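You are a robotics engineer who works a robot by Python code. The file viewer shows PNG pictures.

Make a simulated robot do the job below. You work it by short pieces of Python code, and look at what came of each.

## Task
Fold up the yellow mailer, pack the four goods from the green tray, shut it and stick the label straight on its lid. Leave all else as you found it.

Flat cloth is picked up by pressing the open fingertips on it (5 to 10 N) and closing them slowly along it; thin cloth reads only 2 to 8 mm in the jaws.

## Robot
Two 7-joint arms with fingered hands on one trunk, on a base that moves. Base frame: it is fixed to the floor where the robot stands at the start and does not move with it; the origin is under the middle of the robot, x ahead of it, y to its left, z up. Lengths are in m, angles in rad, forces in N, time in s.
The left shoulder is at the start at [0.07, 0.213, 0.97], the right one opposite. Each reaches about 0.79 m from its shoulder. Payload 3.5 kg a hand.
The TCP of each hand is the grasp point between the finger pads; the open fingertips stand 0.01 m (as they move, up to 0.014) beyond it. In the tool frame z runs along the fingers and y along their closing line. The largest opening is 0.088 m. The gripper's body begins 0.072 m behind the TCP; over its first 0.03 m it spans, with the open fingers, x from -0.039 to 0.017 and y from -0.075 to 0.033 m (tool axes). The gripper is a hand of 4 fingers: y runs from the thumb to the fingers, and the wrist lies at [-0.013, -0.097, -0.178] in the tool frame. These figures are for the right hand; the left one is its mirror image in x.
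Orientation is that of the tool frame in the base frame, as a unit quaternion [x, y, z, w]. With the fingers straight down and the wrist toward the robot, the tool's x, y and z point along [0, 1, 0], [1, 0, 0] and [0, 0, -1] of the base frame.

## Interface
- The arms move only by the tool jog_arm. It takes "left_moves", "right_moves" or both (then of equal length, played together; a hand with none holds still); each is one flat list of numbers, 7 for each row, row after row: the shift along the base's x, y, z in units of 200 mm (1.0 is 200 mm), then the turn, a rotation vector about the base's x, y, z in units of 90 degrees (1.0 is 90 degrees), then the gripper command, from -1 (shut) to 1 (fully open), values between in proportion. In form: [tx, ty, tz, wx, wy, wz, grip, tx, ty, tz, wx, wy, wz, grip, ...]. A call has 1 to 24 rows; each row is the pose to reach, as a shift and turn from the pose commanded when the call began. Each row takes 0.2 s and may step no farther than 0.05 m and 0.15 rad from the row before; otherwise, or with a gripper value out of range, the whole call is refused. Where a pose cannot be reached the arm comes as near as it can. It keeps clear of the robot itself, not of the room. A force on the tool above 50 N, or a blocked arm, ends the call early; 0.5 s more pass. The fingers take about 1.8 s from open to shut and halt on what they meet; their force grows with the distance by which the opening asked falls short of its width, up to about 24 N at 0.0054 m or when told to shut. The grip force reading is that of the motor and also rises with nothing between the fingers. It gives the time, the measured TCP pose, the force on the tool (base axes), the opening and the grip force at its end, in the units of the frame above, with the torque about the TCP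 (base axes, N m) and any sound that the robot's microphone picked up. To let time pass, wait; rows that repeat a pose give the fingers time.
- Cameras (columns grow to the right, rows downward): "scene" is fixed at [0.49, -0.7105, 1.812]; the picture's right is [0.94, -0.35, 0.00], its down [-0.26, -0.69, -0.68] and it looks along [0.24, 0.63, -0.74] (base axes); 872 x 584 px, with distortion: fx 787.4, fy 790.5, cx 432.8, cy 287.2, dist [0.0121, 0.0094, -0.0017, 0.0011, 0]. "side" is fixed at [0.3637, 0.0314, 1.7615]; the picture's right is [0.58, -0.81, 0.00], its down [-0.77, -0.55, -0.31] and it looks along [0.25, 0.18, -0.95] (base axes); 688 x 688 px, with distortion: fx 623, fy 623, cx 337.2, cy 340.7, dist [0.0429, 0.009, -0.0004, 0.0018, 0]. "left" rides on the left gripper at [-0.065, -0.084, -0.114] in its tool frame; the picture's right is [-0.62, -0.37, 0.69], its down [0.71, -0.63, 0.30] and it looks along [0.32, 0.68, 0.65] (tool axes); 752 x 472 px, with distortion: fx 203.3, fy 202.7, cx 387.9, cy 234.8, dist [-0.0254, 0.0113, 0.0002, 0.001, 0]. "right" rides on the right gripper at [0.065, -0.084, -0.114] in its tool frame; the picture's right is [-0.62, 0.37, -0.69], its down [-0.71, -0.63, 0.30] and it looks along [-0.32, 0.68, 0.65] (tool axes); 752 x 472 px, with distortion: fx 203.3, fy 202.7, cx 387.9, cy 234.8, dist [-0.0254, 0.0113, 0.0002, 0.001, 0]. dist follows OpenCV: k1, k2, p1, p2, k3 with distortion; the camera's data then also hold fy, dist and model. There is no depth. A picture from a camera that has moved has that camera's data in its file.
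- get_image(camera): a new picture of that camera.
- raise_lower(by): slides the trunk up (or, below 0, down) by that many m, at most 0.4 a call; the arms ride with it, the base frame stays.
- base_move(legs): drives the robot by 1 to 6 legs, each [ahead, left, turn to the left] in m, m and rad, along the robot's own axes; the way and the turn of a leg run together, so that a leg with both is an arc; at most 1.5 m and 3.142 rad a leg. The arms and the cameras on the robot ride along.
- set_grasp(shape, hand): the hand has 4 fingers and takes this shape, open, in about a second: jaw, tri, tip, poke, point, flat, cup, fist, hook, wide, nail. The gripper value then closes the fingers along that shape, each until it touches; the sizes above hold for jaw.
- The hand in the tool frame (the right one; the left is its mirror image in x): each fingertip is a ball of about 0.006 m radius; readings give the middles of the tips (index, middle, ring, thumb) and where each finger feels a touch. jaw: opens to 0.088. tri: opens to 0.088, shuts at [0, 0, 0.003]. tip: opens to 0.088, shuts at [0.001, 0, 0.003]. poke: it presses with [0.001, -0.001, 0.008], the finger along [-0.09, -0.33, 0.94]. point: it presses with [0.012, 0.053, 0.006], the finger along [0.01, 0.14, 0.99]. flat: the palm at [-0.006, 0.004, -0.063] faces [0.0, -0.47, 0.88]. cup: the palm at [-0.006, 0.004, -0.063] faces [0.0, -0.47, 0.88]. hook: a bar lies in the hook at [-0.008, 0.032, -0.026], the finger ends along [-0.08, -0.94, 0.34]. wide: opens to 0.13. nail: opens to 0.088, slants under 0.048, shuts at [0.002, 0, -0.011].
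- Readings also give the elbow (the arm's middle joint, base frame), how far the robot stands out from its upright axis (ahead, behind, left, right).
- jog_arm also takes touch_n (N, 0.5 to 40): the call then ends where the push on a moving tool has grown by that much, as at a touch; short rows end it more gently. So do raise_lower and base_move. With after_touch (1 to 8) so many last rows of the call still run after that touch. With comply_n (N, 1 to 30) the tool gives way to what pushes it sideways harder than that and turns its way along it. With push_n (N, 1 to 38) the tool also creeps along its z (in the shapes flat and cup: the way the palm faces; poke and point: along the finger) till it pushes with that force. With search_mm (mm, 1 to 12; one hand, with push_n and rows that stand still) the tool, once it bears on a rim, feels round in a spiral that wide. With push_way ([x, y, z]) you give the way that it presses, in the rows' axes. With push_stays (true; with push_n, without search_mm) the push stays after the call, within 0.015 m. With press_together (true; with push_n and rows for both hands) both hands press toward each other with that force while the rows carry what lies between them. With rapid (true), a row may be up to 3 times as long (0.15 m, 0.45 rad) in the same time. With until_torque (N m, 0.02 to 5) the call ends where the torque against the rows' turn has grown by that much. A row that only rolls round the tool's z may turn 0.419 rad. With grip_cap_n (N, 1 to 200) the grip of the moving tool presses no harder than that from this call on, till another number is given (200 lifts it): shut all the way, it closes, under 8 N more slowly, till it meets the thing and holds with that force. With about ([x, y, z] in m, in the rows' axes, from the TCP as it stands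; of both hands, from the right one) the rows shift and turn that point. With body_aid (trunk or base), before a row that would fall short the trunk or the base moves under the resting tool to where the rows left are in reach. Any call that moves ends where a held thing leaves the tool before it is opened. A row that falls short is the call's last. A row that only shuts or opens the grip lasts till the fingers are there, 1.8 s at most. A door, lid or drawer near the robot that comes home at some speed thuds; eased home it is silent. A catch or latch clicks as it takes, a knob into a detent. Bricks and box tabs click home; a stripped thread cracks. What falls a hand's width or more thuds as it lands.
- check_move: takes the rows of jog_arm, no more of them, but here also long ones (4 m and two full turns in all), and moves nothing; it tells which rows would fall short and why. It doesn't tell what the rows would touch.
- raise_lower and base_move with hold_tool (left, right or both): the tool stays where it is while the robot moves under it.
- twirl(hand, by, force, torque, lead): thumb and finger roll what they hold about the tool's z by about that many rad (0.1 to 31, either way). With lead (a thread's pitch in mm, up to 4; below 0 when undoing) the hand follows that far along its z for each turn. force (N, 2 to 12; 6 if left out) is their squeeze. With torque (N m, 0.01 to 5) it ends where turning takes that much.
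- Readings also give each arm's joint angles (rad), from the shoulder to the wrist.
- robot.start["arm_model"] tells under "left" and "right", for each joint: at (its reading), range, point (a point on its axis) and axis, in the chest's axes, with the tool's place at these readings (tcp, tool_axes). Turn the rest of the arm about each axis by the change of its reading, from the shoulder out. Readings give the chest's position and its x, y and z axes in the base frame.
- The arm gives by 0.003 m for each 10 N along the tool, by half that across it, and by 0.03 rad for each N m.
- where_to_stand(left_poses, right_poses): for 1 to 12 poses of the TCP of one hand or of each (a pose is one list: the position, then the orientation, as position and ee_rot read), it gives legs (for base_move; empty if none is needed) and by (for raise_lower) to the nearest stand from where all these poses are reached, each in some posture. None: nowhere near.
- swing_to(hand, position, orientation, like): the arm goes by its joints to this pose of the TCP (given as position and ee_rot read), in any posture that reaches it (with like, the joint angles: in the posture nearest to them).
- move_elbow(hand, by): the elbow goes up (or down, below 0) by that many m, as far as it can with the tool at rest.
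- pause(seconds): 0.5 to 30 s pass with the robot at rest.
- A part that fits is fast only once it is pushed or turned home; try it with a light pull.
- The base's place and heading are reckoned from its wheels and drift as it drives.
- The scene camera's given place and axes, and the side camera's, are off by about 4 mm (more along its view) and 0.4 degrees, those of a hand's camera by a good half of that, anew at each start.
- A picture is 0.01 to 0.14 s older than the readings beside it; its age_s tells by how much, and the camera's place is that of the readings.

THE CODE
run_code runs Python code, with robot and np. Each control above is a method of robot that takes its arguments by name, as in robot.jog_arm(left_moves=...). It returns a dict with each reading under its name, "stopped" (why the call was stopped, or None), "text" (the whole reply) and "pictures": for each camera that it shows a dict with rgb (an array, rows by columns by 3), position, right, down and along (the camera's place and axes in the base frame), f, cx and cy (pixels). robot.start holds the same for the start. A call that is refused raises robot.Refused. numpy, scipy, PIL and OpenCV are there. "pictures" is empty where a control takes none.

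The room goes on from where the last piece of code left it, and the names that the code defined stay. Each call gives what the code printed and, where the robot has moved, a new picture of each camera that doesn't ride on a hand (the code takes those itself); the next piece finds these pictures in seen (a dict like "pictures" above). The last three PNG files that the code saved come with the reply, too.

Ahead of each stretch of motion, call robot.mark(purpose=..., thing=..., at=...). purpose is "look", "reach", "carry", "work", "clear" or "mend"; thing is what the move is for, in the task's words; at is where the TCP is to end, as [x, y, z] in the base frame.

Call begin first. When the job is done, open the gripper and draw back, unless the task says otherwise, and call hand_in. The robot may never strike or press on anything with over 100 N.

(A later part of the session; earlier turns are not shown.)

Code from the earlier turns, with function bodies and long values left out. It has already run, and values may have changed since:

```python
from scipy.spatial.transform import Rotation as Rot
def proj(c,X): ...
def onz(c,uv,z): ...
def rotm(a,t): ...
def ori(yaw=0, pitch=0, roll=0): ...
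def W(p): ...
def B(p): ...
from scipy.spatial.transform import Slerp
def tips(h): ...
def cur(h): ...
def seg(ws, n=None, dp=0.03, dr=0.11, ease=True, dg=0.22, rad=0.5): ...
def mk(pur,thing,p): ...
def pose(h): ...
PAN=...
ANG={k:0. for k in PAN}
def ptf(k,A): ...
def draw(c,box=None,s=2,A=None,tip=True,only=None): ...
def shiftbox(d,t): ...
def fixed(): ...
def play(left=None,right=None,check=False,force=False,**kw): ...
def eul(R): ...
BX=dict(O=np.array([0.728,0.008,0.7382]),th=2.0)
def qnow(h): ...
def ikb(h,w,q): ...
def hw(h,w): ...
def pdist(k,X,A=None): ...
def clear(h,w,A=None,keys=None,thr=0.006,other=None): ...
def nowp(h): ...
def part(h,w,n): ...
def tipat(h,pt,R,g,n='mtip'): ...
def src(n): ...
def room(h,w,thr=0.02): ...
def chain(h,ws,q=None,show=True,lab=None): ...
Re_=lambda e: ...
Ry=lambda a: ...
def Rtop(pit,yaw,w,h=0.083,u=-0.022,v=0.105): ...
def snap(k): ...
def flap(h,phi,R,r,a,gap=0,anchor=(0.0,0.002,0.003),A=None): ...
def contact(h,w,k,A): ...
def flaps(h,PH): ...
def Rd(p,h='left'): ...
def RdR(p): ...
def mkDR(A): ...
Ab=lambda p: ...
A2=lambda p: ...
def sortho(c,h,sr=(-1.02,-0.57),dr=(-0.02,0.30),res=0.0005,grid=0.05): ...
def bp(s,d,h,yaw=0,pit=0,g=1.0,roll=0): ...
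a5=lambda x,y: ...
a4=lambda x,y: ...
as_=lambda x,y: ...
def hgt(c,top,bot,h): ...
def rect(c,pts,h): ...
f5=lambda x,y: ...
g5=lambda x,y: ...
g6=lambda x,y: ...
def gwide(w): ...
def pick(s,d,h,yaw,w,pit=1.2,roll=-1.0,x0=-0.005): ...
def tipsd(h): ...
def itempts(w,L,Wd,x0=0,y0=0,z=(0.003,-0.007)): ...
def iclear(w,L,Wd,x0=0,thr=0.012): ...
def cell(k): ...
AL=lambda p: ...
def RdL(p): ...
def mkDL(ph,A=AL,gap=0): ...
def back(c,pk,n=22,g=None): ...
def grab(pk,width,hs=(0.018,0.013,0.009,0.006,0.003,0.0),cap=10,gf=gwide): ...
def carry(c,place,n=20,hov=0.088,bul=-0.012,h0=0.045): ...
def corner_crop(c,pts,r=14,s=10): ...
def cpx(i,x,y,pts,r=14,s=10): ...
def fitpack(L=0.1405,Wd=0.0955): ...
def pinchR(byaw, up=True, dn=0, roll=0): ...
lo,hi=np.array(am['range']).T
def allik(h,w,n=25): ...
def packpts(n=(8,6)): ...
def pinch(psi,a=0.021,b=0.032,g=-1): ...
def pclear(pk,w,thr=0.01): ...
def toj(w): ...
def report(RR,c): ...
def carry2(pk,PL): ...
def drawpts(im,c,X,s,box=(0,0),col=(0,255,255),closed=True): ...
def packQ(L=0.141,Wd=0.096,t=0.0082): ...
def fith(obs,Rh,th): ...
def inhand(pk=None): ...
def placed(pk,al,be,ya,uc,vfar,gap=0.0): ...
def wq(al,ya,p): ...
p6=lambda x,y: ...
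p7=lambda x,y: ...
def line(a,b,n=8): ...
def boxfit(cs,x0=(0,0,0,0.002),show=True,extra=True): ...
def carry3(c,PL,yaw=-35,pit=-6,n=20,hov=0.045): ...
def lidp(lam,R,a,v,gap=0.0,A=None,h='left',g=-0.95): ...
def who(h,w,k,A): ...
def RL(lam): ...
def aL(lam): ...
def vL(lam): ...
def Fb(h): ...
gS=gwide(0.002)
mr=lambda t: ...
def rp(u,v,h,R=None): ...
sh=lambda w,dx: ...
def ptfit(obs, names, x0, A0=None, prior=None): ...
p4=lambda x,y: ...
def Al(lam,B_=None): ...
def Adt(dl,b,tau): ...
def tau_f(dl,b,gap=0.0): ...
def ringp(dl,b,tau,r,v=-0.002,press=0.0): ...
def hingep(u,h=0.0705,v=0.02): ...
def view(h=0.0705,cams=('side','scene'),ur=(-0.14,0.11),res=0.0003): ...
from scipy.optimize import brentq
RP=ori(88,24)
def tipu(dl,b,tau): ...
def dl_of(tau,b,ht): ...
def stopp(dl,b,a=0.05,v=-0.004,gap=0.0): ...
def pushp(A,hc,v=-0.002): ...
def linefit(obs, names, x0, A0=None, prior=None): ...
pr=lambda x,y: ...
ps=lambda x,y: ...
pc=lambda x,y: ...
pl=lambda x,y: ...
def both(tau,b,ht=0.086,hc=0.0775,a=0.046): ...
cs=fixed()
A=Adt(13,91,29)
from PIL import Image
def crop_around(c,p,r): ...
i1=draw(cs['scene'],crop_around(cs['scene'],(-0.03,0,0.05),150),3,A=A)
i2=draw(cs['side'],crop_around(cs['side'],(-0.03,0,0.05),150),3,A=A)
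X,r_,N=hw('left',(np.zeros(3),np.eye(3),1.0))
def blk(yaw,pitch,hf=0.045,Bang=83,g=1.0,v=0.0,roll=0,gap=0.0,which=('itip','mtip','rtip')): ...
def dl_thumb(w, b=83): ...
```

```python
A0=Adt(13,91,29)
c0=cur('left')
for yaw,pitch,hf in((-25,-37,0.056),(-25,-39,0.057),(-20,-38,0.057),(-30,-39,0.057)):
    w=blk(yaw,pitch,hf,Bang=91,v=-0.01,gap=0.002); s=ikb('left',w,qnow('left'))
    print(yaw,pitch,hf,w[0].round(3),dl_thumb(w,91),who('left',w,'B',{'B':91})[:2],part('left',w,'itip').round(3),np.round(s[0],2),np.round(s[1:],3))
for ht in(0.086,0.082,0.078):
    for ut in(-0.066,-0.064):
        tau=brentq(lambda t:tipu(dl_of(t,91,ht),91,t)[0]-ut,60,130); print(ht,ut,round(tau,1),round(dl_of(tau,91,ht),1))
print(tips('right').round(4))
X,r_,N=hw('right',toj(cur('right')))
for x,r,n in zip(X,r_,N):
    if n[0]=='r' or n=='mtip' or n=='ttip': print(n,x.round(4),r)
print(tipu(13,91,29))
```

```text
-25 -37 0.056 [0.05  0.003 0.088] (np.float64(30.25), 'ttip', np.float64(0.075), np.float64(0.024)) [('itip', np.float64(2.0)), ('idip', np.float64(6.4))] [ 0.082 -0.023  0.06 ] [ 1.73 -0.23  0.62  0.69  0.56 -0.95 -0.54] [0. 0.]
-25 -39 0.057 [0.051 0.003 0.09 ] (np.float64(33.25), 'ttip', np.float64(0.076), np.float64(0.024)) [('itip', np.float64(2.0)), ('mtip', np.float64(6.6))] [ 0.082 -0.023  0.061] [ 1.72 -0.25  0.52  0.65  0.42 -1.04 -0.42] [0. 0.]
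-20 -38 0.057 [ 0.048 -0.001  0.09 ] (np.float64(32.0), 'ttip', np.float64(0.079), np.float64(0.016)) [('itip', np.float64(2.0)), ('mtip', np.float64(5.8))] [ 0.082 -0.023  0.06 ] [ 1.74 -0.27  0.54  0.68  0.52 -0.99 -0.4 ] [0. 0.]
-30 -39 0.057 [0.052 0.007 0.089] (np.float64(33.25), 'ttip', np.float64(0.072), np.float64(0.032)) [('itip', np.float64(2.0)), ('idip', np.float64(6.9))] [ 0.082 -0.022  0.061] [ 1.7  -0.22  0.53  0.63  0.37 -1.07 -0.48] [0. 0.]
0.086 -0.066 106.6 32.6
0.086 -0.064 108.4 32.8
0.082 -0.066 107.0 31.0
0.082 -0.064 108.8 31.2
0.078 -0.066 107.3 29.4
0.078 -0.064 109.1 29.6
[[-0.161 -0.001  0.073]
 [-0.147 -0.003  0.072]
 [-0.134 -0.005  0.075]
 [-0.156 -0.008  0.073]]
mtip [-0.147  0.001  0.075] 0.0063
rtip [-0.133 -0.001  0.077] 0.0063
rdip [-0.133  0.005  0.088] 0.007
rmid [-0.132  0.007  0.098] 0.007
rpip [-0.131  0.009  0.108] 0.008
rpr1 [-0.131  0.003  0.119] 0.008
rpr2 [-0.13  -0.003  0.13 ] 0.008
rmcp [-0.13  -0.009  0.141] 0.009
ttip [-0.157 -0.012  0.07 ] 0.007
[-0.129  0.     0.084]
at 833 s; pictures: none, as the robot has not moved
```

```python
WB=blk(-20,-38,0.056,Bang=91,v=0.011,gap=0.003)
print(WB[0],dl_thumb(WB,91),part('left',WB,'itip'))
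def Rmix(Ra,Rb,t): return Slerp([0,1],Rot.from_matrix([Ra,Rb]))(t).as_matrix()
w1=(np.array([0.025,0.008,0.125]),Rmix(c0[1],WB[1],0.2),-0.55)
w2=(np.array([0.052,0.02,0.130]),Rmix(c0[1],WB[1],0.8),1.0)
w3=(WB[0]+[0.006,0,0.022],Rmix(c0[1],WB[1],0.96),1.0)
PL=seg([c0,w1,w2,w3,WB],dp=0.02,dr=0.11,dg=0.2)
print(len(PL))
rt=toj(cur('right'))
qs=chain('left',PL,show=False)
for w,q in zip(PL,qs): print(w[0].round(3),round(w[2],2),np.round(q,2),clear('left',w,A0,keys=['lid','B','tuck','oL','oR'],thr=0.012,other=rt),room('left',w))
play(left=PL,check=True)
```

```text
[0.05  0.02  0.089] (np.float64(31.75), 'ttip', np.float64(0.078), np.float64(0.037)) [ 0.083 -0.002  0.059]
18
[ 0.015 -0.     0.107] -0.88 [ 1.41  0.44  1.35  1.25  0.31 -0.71 -1.82] ['lid:ttip 9'] []
[0.018 0.002 0.111] -0.8 [ 1.51  0.43  1.18  1.29  0.15 -0.69 -1.64] [] []
[0.021 0.004 0.116] -0.71 [ 1.59  0.42  1.09  1.31  0.08 -0.66 -1.51] [] []
[0.024 0.007 0.122] -0.6 [ 1.65  0.4   1.03  1.33  0.07 -0.62 -1.4 ] [] []
[0.027 0.009 0.125] -0.45 [ 1.7   0.39  0.99  1.34  0.09 -0.59 -1.31] [] []
[0.03  0.01  0.126] -0.28 [ 1.73  0.36  0.97  1.34  0.14 -0.57 -1.23] [] []
[0.033 0.011 0.126] -0.1 [ 1.76  0.33  0.97  1.33  0.21 -0.55 -1.15] [] []
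[0.036 0.013 0.127] 0.09 [ 1.78  0.3   0.97  1.31  0.29 -0.54 -1.08] [] []
[0.039 0.014 0.128] 0.28 [ 1.8   0.25  0.98  1.27  0.39 -0.55 -1.02] [] []
[0.043 0.016 0.128] 0.47 [ 1.81  0.21  0.98  1.22  0.48 -0.56 -0.96] [] []
[0.046 0.017 0.129] 0.66 [ 1.82  0.15  0.97  1.15  0.56 -0.6  -0.9 ] [] []
[0.049 0.019 0.129] 0.84 [ 1.83  0.08  0.95  1.07  0.63 -0.65 -0.85] [] []
[0.052 0.02  0.128] 1.0 [ 1.83  0.01  0.89  0.98  0.67 -0.71 -0.78] [] []
[0.053 0.02  0.122] 1.0 [ 1.82 -0.06  0.81  0.9   0.67 -0.79 -0.71] [] []
[0.055 0.02  0.116] 1.0 [ 1.81 -0.14  0.71  0.82  0.63 -0.87 -0.61] [] []
[0.054 0.02  0.107] 1.0 [ 1.8  -0.18  0.62  0.78  0.56 -0.94 -0.5 ] ['lid:itip 11', 'B:itip 11'] []
[0.052 0.02  0.098] 1.0 [ 1.79 -0.2   0.57  0.77  0.52 -0.95 -0.45] ['lid:itip 6', 'B:itip 6'] []
[0.05  0.02  0.089] 1.0 [ 1.77 -0.22  0.54  0.77  0.49 -0.95 -0.41] ['lid:idip 7', 'B:itip 3'] []
in reach
at 833 s; pictures: scene, side
```

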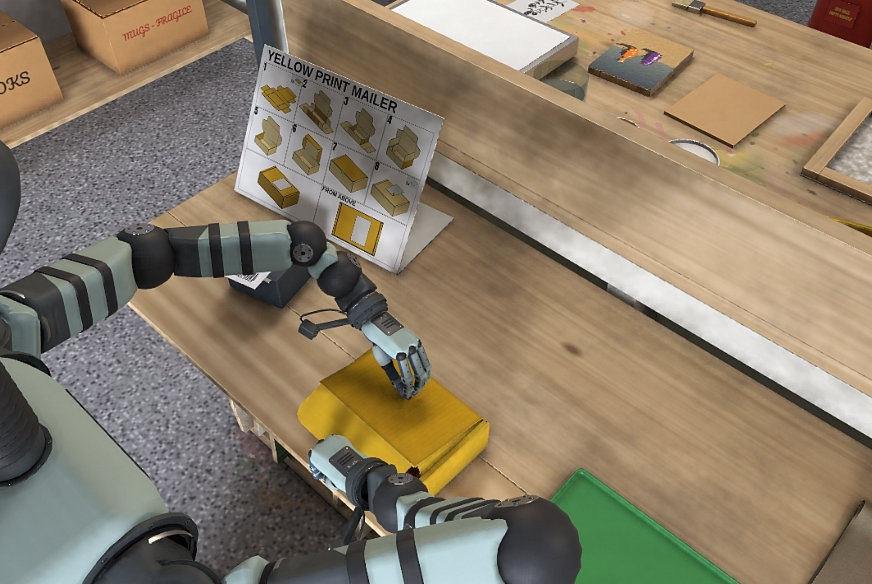

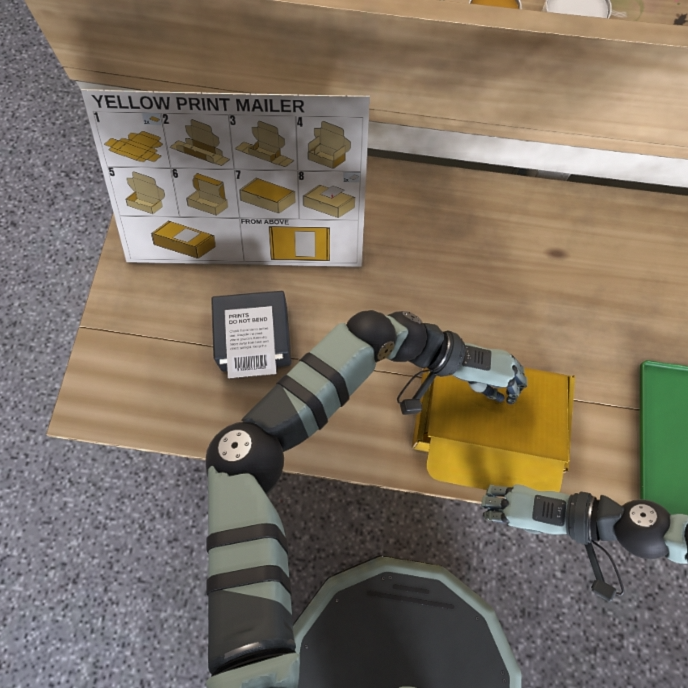

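```python
w3=(WB[0]+[0.009,0,0.020],Rmix(c0[1],WB[1],0.95),1.0)
PL=seg([c0,w1,w2,w3,WB],dp=0.02,dr=0.11,dg=0.2)
mk('reach','yellow mailer back wall',WB[0])
r=play(left=PL+[WB])
for h in('left','right'): print(h,cur(h)[0].round(4),tips(h).round(4).tolist())
cs=fixed(); cl=snap('left'); cr=snap('right')
i1=draw(cs['scene'],crop_around(cs['scene'],(-0.02,0,0.06),130),3,A=A0,only=['lid','tuck','B','F'])
i2=draw(cs['side'],crop_around(cs['side'],(-0.02,0,0.06),130),3,A=A0,only=['lid','tuck','B','F'])
Image.fromarray(np.hstack([i1,i2])).save('a.png')
Image.fromarray(draw(cl,None,2,A=A0,only=['lid','tuck','B','F'])).save('b.png')
Image.fromarray(draw(cr,None,2,A=A0,only=['lid','tuck','B','F'])).save('c.png')
```

```text
t 837.9 stopped: None
  l box [0.05  0.019 0.088] F [-0.1  0.8  0.3] w 0.0812 gf 0.0 q [1.627, -0.293, 0.745, 0.426, 0.997, -0.939, -0.89]
  r box [-0.155 -0.007  0.075] F [-2.   0.9  0.4] w 0.0 gf 9.9 q [1.84, 0.679, 0.45, 2.173, -0.374, -0.086, -1.955]
  | left_touch: [[-0.0065, 0.0438, 0.006], -, -, -]
  | right_touch: [-, -, [-0.029, 0.0118, -0.0053], -]
left [0.05  0.019 0.088] [[0.082, -0.0014, 0.0587], [0.0875, 0.0099, 0.055], [0.094, 0.0232, 0.0542], [0.0132, 0.0373, 0.116]]
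right [-0.155 -0.007  0.075] [[-0.1603, -0.0023, 0.0726], [-0.1463, -0.0038, 0.0722], [-0.1324, -0.0064, 0.0754], [-0.1545, -0.0091, 0.073]]
at 841 s; pictures: scene, side, a.png, b.png, c.png
```

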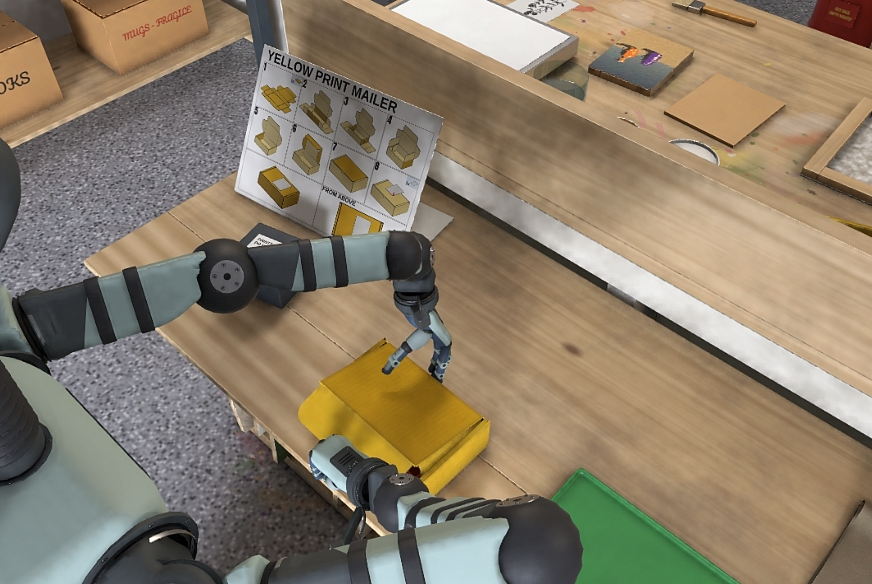

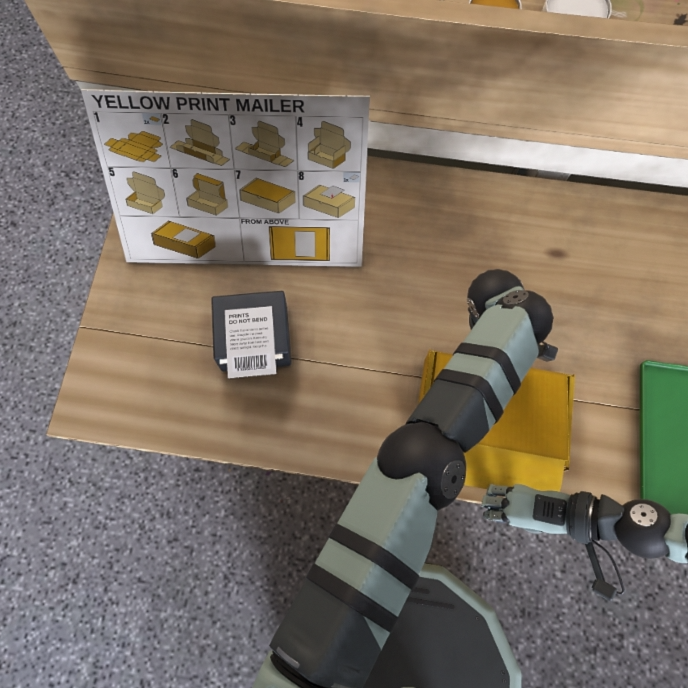

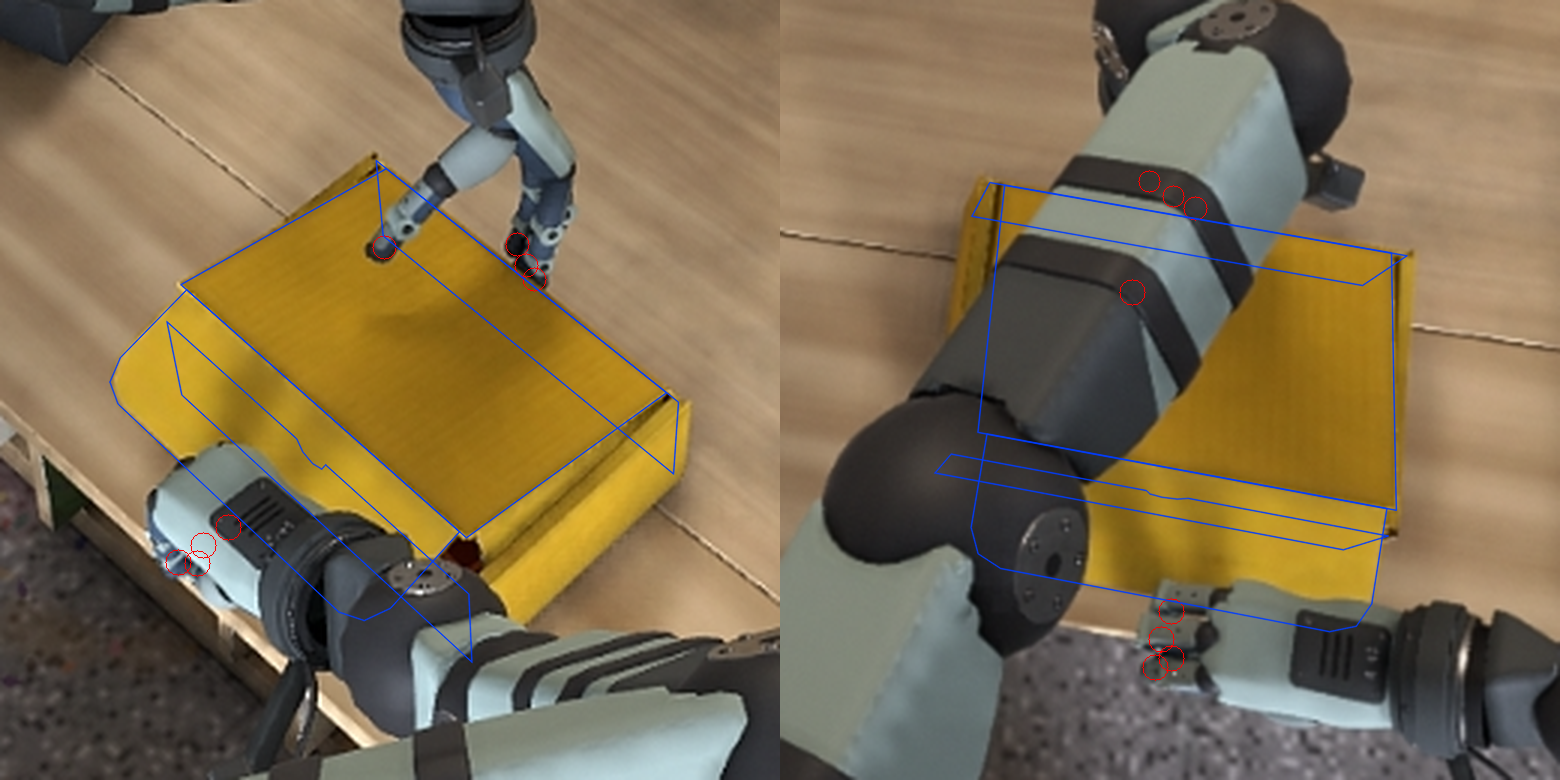

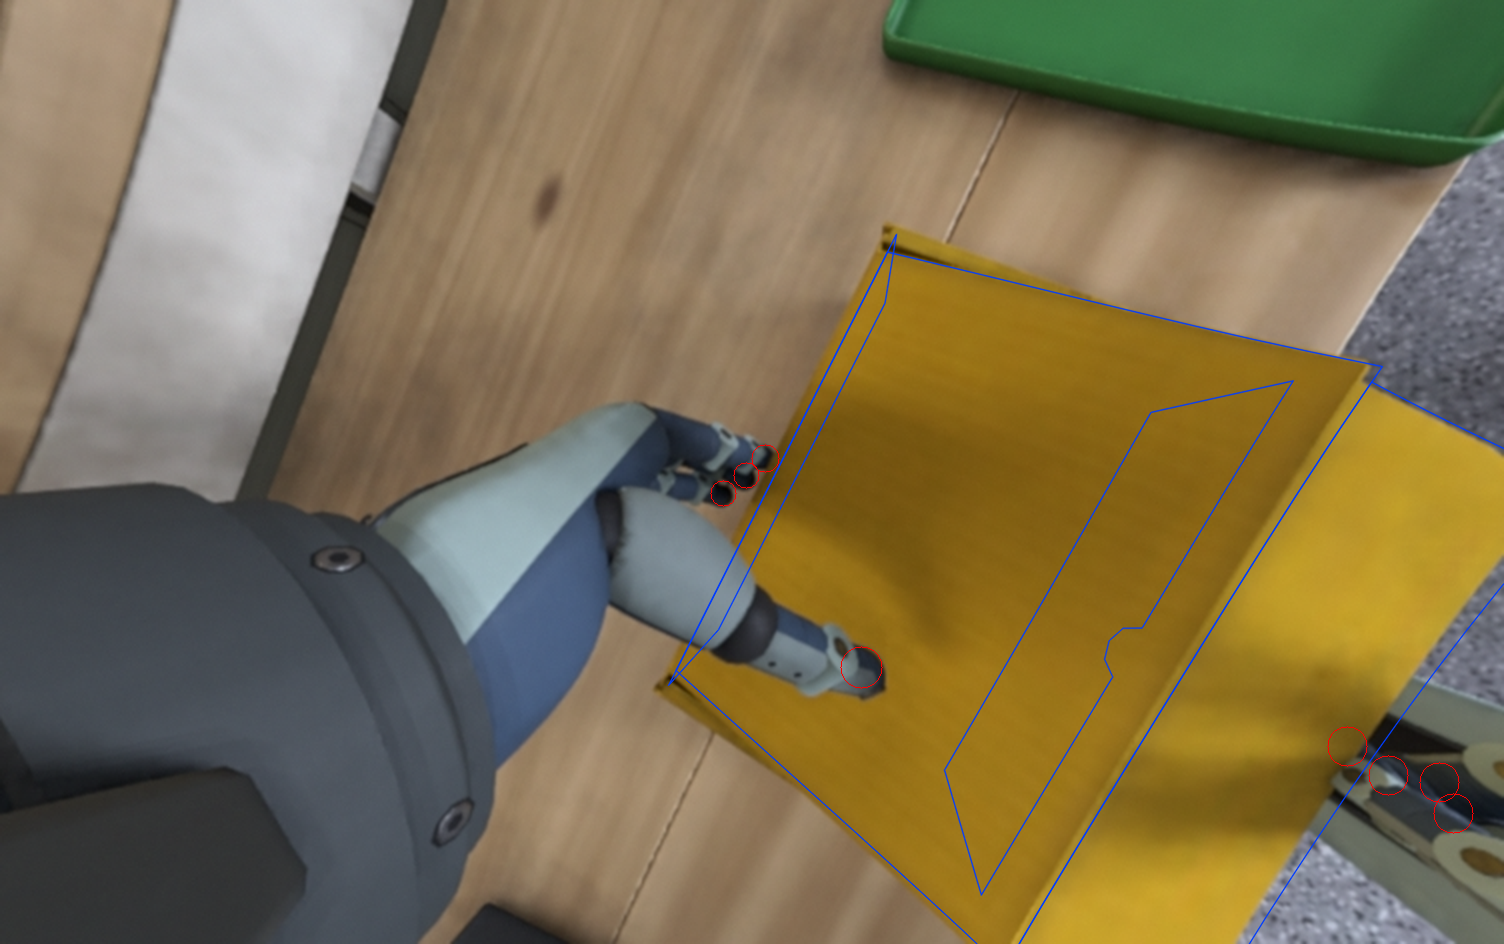

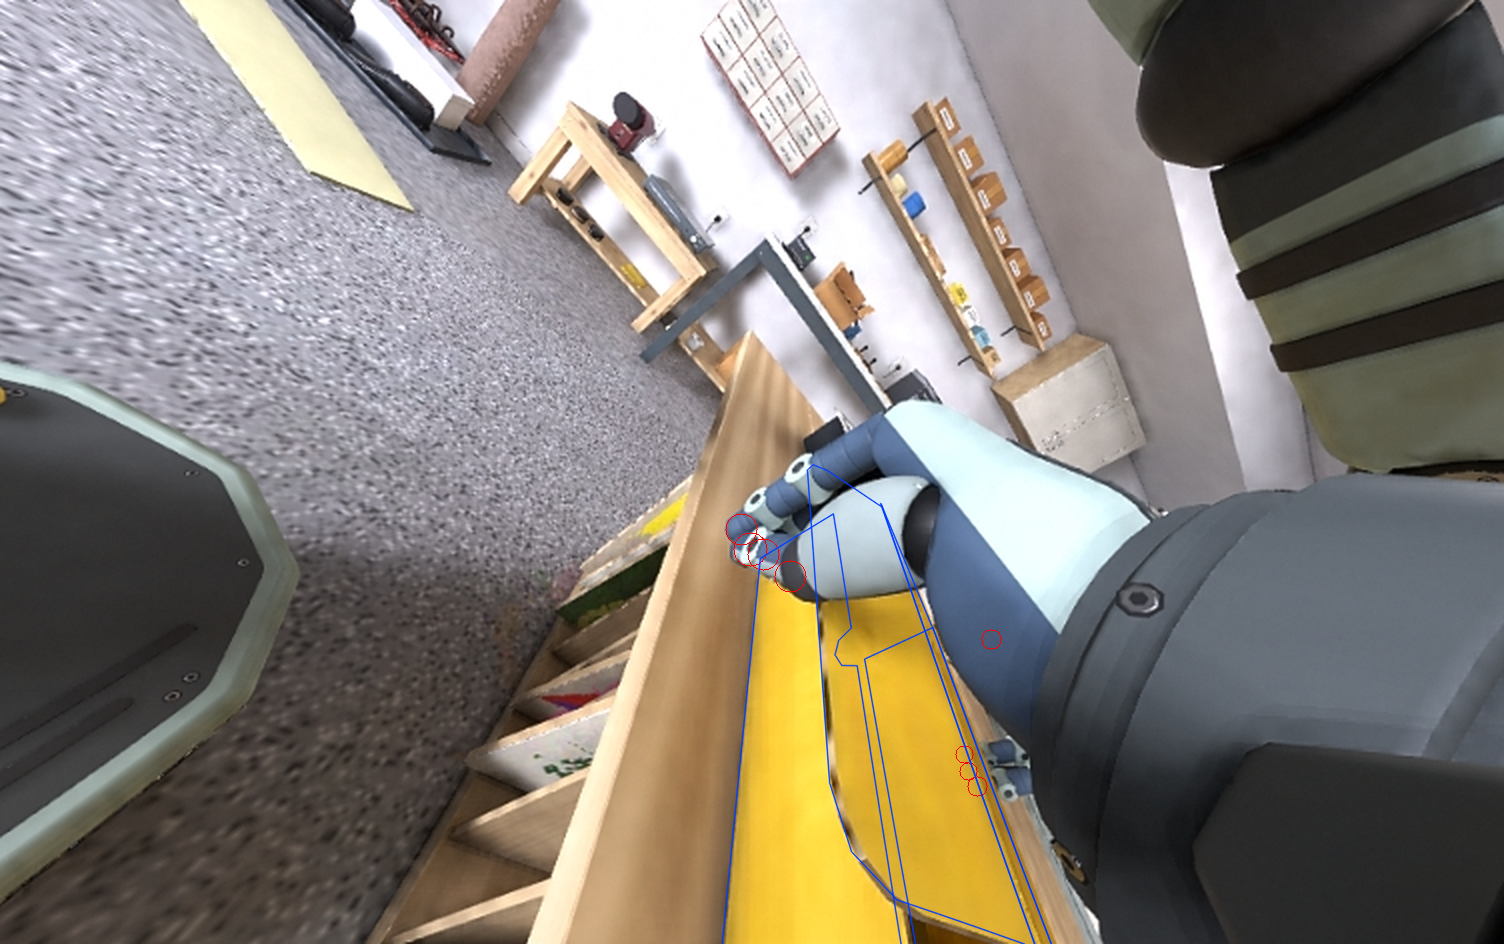

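```python
c=cur('right'); c=(c[0],RP,gS)
W1=(c[0]+[0.045,0.004,0.002],RP,gS)
mk('work','yellow mailer tuck flap',W1[0])
r=play(right=seg([c,W1],n=12),touch_n=8)
def rep(A,only=('lid','tuck','B','F')):
    global cs,cl,cr
    for h in('left','right'):
        w=cur(h); print(h,w[0].round(4),tips(h).round(4).tolist())
    cs=fixed(); cl=snap('left'); cr=snap('right')
    i1=draw(cs['scene'],crop_around(cs['scene'],(-0.02,0,0.06),130),3,A=A,only=only)
    i2=draw(cs['side'],crop_around(cs['side'],(-0.02,0,0.06),130),3,A=A,only=only)
    Image.fromarray(np.hstack([i1,i2])).save('a.png')
    Image.fromarray(draw(cl,None,2,A=A,only=only)).save('b.png')
    Image.fromarray(draw(cr,None,2,A=A,only=only)).save('c.png')
def Atip(ut,ht,b=91):
    tau=brentq(lambda t:tipu(dl_of(t,b,ht),b,t)[0]-ut,20,130); return Adt(dl_of(tau,b,ht),b,tau)
A1=Atip(-0.081,0.086); print(A1)
rep(A1)
```

```text
t 845.5 stopped: None
  l box [0.052 0.02  0.089] F [ 4.2  0.  -0.9] w 0.0816 gf 0.0 q [1.628, -0.293, 0.749, 0.422, 0.997, -0.932, -0.888]
  r box [-0.111 -0.003  0.076] F [-3.9 -0.   0.3] w 0.0 gf 9.8 q [1.838, 0.627, 0.497, 2.011, -0.37, -0.201, -1.85]
  | left_touch: [[-0.0059, 0.0454, 0.0053], -, -, -]
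  | right_touch: [-, -, [-0.0279, 0.009, -0.007], -]
{'B': 91, 'lid': 58.62843430602858, 'tuck': 92.62169593852859}
left [0.052 0.02  0.089] [[0.0855, -0.0017, 0.0604], [0.0898, 0.011, 0.0561], [0.0963, 0.0244, 0.0553], [0.0149, 0.038, 0.1165]]
right [-0.111 -0.003  0.076] [[-0.116, 0.0023, 0.0739], [-0.1021, 0.001, 0.0735], [-0.088, -0.0019, 0.0759], [-0.1101, -0.0044, 0.0742]]
at 849 s; pictures: scene, side, a.png, b.png, c.png
```

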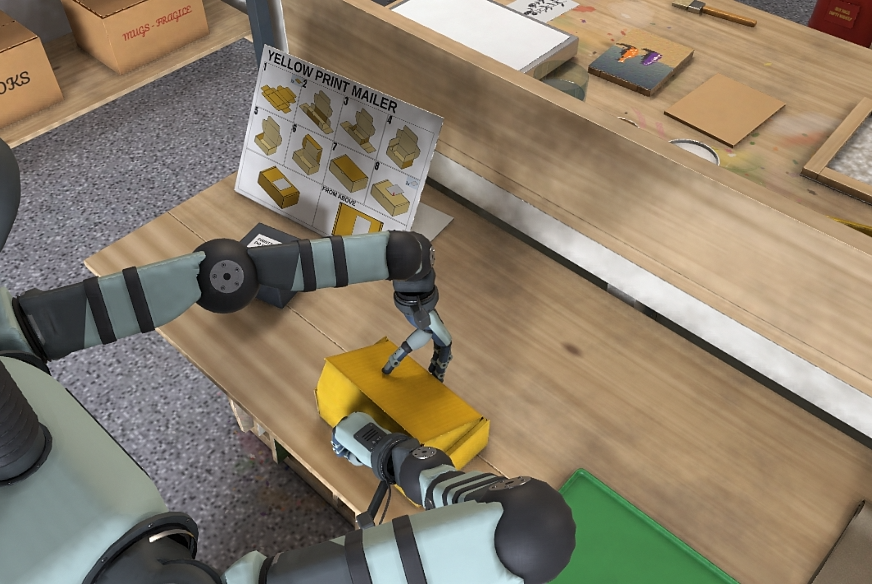

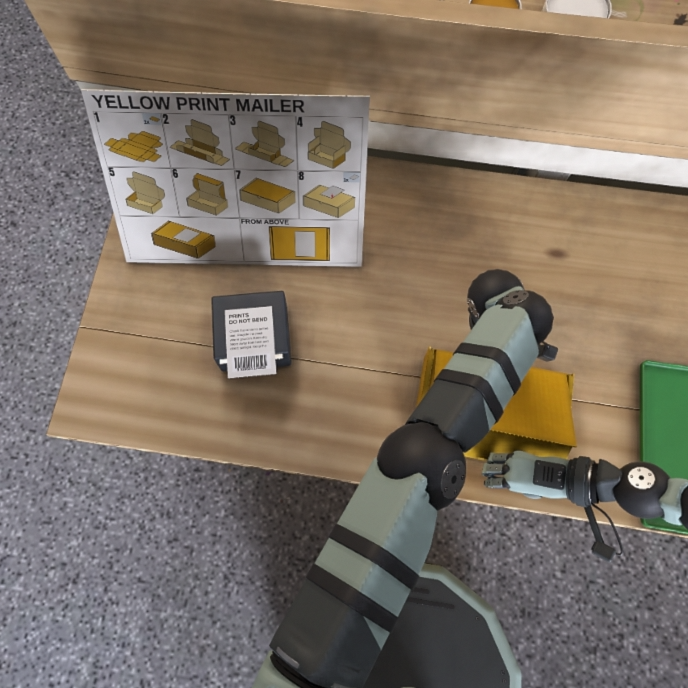

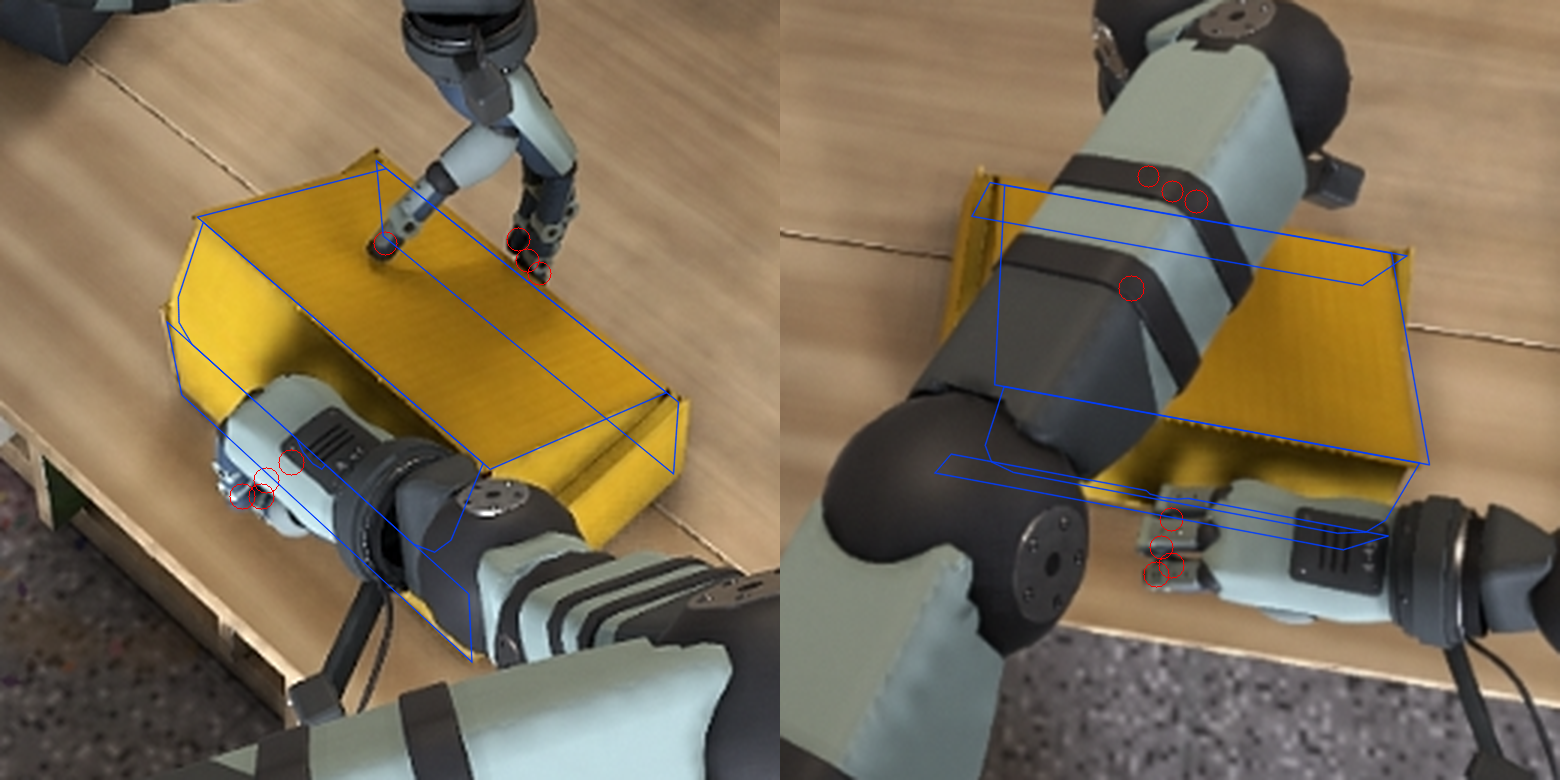

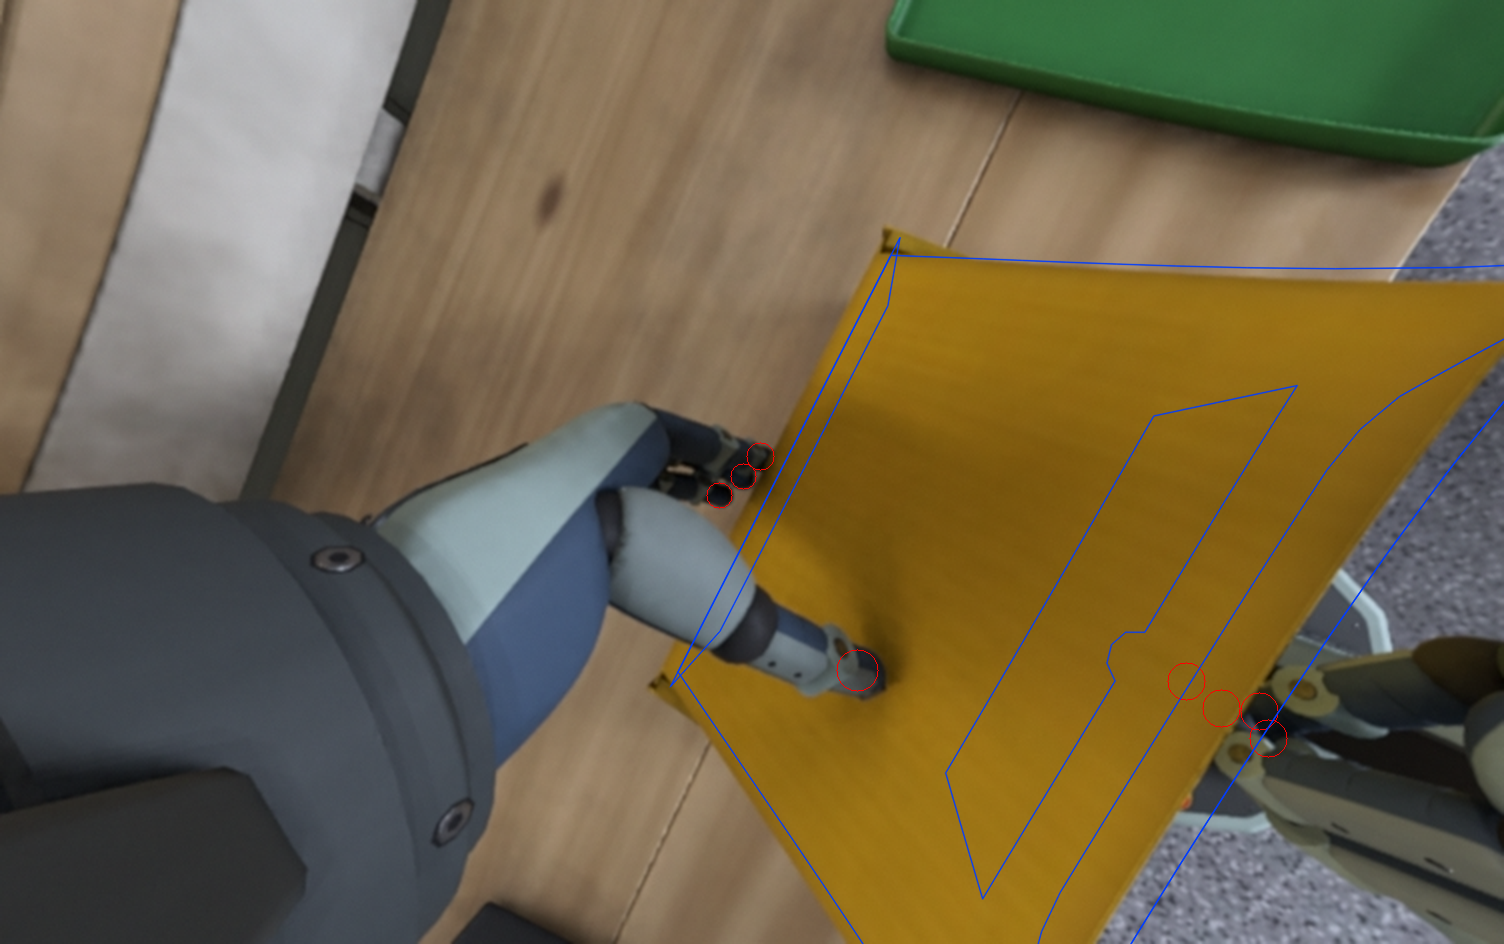

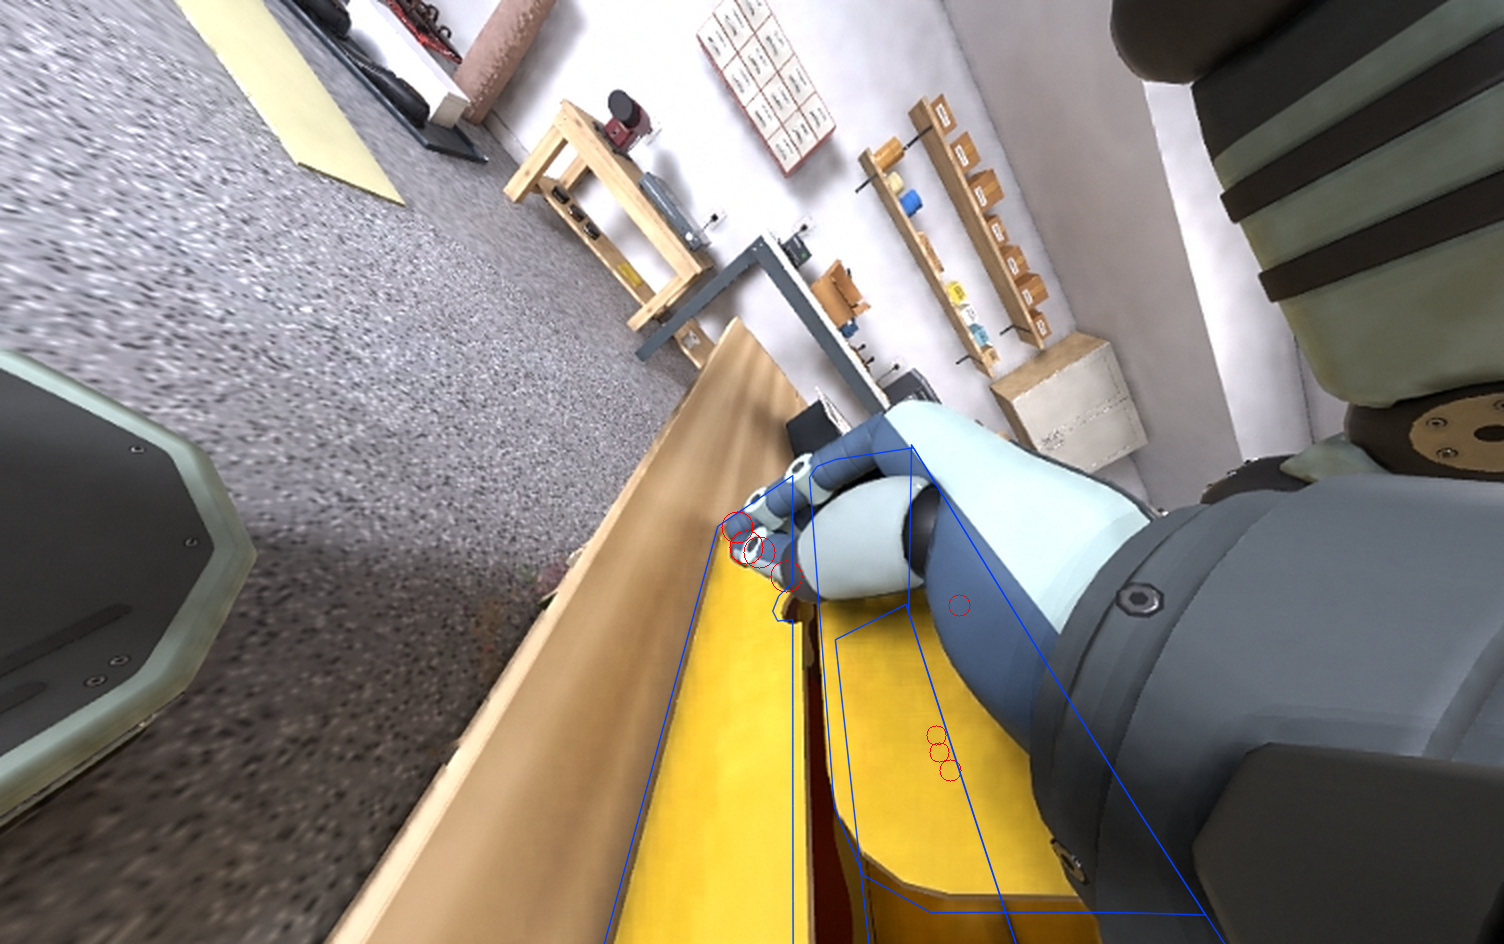

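```python
src('onz'); src('up'); src('ptfit')
im=cr['rgb']
box=(330,250,480,472); s=6
big=draw(cr,box,s,A=A1,only=['tuck','F'])
Image.fromarray(big).save('a.png')
g=im.astype(float)
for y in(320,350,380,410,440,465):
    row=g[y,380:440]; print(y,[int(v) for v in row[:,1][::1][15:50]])
```

```text
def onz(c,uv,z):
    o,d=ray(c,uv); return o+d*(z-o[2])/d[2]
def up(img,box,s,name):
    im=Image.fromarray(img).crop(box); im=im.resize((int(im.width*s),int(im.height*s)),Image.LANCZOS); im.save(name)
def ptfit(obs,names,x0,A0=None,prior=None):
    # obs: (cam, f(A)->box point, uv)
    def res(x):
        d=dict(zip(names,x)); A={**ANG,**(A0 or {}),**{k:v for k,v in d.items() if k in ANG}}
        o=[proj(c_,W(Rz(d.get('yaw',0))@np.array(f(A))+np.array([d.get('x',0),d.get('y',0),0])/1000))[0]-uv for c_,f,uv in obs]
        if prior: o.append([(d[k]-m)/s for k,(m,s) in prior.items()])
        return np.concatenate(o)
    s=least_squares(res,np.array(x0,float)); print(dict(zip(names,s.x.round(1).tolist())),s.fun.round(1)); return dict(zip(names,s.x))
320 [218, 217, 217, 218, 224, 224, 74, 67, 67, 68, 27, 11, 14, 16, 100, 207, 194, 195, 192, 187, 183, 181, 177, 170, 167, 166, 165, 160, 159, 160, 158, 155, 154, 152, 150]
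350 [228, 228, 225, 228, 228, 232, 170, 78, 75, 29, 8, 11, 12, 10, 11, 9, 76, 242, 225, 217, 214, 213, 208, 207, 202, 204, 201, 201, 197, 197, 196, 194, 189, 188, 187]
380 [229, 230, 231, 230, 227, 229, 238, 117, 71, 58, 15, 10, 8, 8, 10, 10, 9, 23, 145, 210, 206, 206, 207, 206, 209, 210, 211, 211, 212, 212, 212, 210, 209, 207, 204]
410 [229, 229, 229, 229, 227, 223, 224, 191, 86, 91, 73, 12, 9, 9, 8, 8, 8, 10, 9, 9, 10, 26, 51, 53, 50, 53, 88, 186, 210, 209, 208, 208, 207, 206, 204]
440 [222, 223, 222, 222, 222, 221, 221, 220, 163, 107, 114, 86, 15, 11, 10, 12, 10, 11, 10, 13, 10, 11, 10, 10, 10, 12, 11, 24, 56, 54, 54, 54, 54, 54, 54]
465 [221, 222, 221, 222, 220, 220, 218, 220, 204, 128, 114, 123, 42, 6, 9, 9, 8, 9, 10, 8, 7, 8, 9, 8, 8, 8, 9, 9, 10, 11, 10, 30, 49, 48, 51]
at 849 s; pictures: a.png
```

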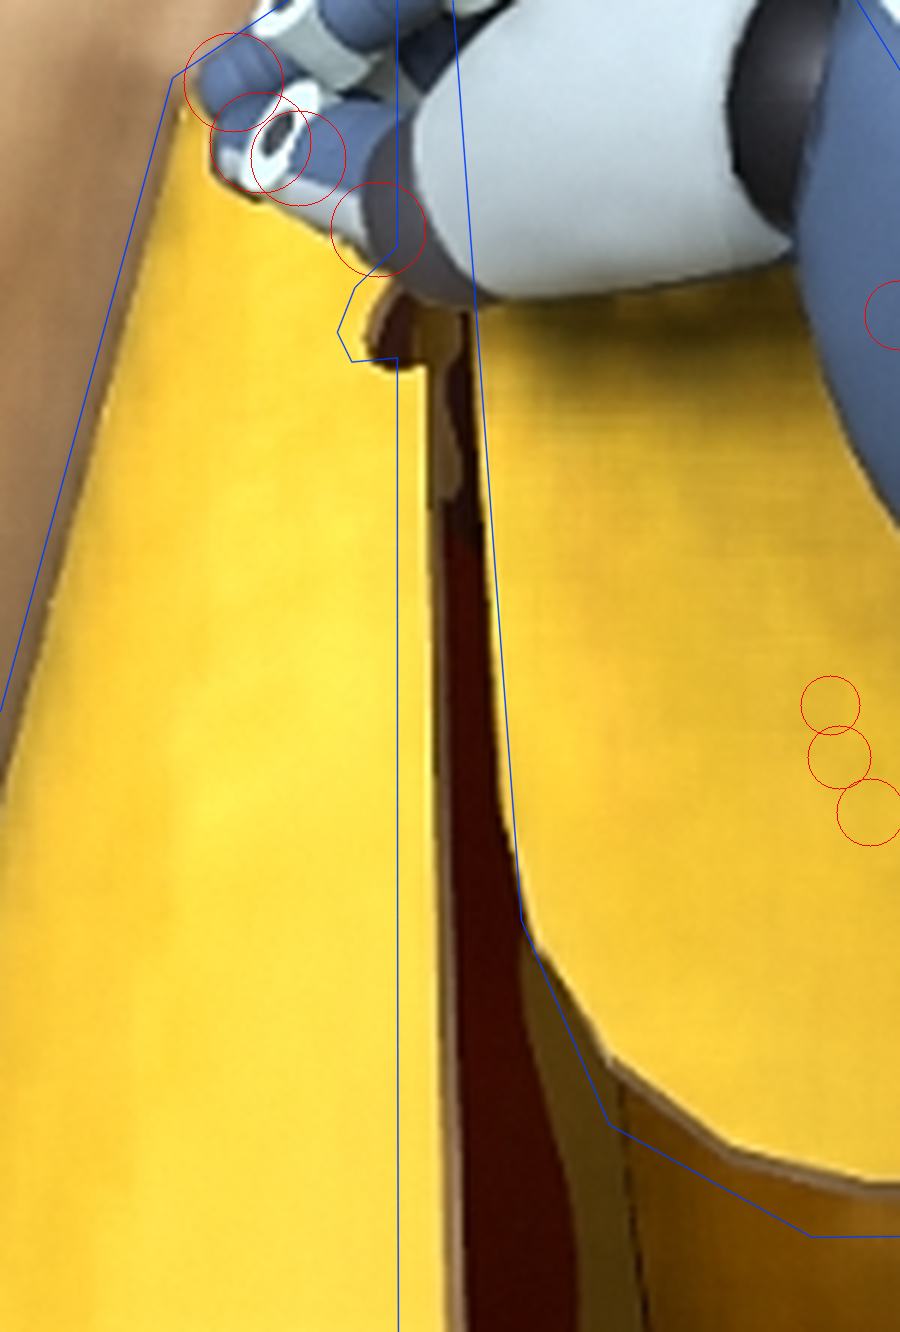

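```python
z0=BX['O'][2]
def bz(c,uv,h): return B(onz(c,np.array(uv,float),z0+h)).round(4)
print('cam',B(cr['position']).round(3))
print('wall top outer',[bz(cr,p,0.0685).tolist() for p in((400.5,320),(401.1,350),(401.8,380),(402.3,410),(403,440),(403.6,465))])
print('wall top inner',[bz(cr,p,0.0685).tolist() for p in((403.4,350),(404.3,380),(405.4,410),(406.3,440),(406.8,465))])
print('notch edge',bz(cr,(400.6,310.8),0.0685))
print('wall bottom',[bz(cr,p,0.001).tolist() for p in((330,384),(345,325),(307,470))])
print('tuck tip',[[bz(cr,p,h).tolist() for p in((409,320),(411.2,350),(413,380))] for h in(0.083,0.086)])
p,R=pose('right'); print('touch',B(p+R@np.array([-0.0279,0.009,-0.007])))
p,R=pose('left'); print('touch',B(p+R@np.array([-0.0059,0.0454,0.0053])))
```

```text
cam [-0.178 -0.126  0.148]
wall top outer [[-0.0677, -0.0164, 0.0685], [-0.0679, -0.0412, 0.0685], [-0.0679, -0.0601, 0.0685], [-0.0682, -0.0751, 0.0685], [-0.0682, -0.0871, 0.0685], [-0.0682, -0.0953, 0.0685]]
wall top inner [[-0.0652, -0.0398, 0.0685], [-0.0653, -0.0591, 0.0685], [-0.0653, -0.0742, 0.0685], [-0.0654, -0.0864, 0.0685], [-0.0657, -0.0948, 0.0685]]
notch edge [-0.067 -0.007  0.069]
wall bottom [[-0.0697, -0.0453, 0.001], [-0.0695, 0.0083, 0.001], [-0.0705, -0.0899, 0.001]]
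tuck tip [[[-0.0778, -0.0298, 0.083], [-0.0776, -0.0514, 0.083], [-0.0779, -0.0681, 0.083]], [[-0.0824, -0.0343, 0.086], [-0.0823, -0.0548, 0.086], [-0.0825, -0.0708, 0.086]]]
touch [-0.083  0.002  0.086]
touch [ 0.081 -0.001  0.06 ]
at 849 s; pictures: none, as the robot has not moved
```

```python
shiftbox((0.005,0.003),-0.2)
c=cur('right'); print(c[0].round(4),tips('right').round(4).tolist())
ring=tips('right')[2]
WR=(c[0]+np.array([-0.0715,-0.001,0.0775])-ring,RP,gS)
X,r_,N=hw('right',toj(WR)); X=X+ (np.array([-0.0715,-0.001,0.0775])-X[N.index('rtip')])*[1,0,1]
for dl in(33,31,29,27,25,23,21,19):
    # least tuck angle that is clear of the right hand
    for tau in np.arange(80,135,0.25):
        d=pdist('tuck',X,Adt(dl,91,tau))-r_
        ins=all(((X-ptf('tuck',{**ANG,**Adt(dl,91,tau)})[1])@ptf('tuck',{**ANG,**Adt(dl,91,tau)})[0])[[N.index('rtip'),N.index('rdip')],2]<0)
        if d.min()>0 and ins: break
    dlid=pdist('lid',X,Adt(dl,91,tau))-r_
    print(dl,tau,tipu(dl,91,tau).round(4),N[d.argmin()],'lid',N[dlid.argmin()],round(dlid.min()*1000,1))
print(clear('right',toj(WR),Adt(31,91,107),keys=['F','oR','tR','iR'],thr=0.012))
print(dl_thumb(cur('left'),91))
```

```text
box now {'O': array([ 0.684, -0.054,  0.738]), 'th': np.float64(25.13614791994076)}
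[-0.116 -0.006  0.076] [[-0.121, -0.0011, 0.0739], [-0.1071, -0.0024, 0.0735], [-0.0929, -0.0052, 0.0759], [-0.1151, -0.0078, 0.0742]]
33 109.0 [-0.063  0.     0.086] rdip lid palm 8.4
31 108.5 [-0.064  0.     0.082] rdip lid palm 5.8
29 109.0 [-0.064  0.     0.077] rtip lid palm 4.3
27 108.5 [-0.065  0.     0.072] rtip lid rmcp 3.6
25 109.0 [-0.064  0.     0.067] rpip lid rpr2 1.5
23 113.5 [-0.059  0.     0.062] rpr1 lid rpr2 0.5
21 134.75 [-0.036  0.     0.063] rpr1 lid rpr1 -1.7
19 134.75 [-0.036  0.     0.059] rpr1 lid rpr1 -2.9
['F:rtip 6']
(np.float64(30.25), 'ttip', np.float64(0.08), np.float64(0.035))
at 849 s; pictures: none, as the robot has not moved
```

```python
mk('work','yellow mailer tuck flap',WR[0])
r=play(right=seg([(c[0],RP,gS),WR],n=7),touch_n=8)
A2=Adt(30.5,91,107)
rep(A2)
Image.fromarray(draw(cr,(330,250,480,472),5,A=A2,only=['tuck','F'])).save('b.png')
```

```text
t 852.0 stopped: None
  l box [0.045 0.017 0.089] F [ 3.1 -0.1  0.9] w 0.0799 gf 0.1 q [1.628, -0.293, 0.742, 0.424, 0.993, -0.942, -0.888]
  r box [-0.095 -0.001  0.078] F [-3.7  0.1 -0.5] w 0.0 gf 10.2 q [1.827, 0.599, 0.522, 1.934, -0.372, -0.236, -1.799]
  | left_touch: [[-0.0054, 0.0491, 0.004], -, -, [0.0003, -0.0486, 0.0058]]
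  | right_touch: [-, -, [-0.0283, 0.0113, -0.0078], -]
left [0.045 0.017 0.089] [[0.0816, -0.0054, 0.0597], [0.0831, 0.0081, 0.0551], [0.0895, 0.0212, 0.0553], [0.0078, 0.0344, 0.1177]]
right [-0.095 -0.001  0.077] [[-0.1, 0.0043, 0.0755], [-0.086, 0.0029, 0.0751], [-0.0719, -0.0014, 0.0774], [-0.0941, -0.0024, 0.0759]]
at 856 s; pictures: scene, side, a.png, c.png, b.png
```

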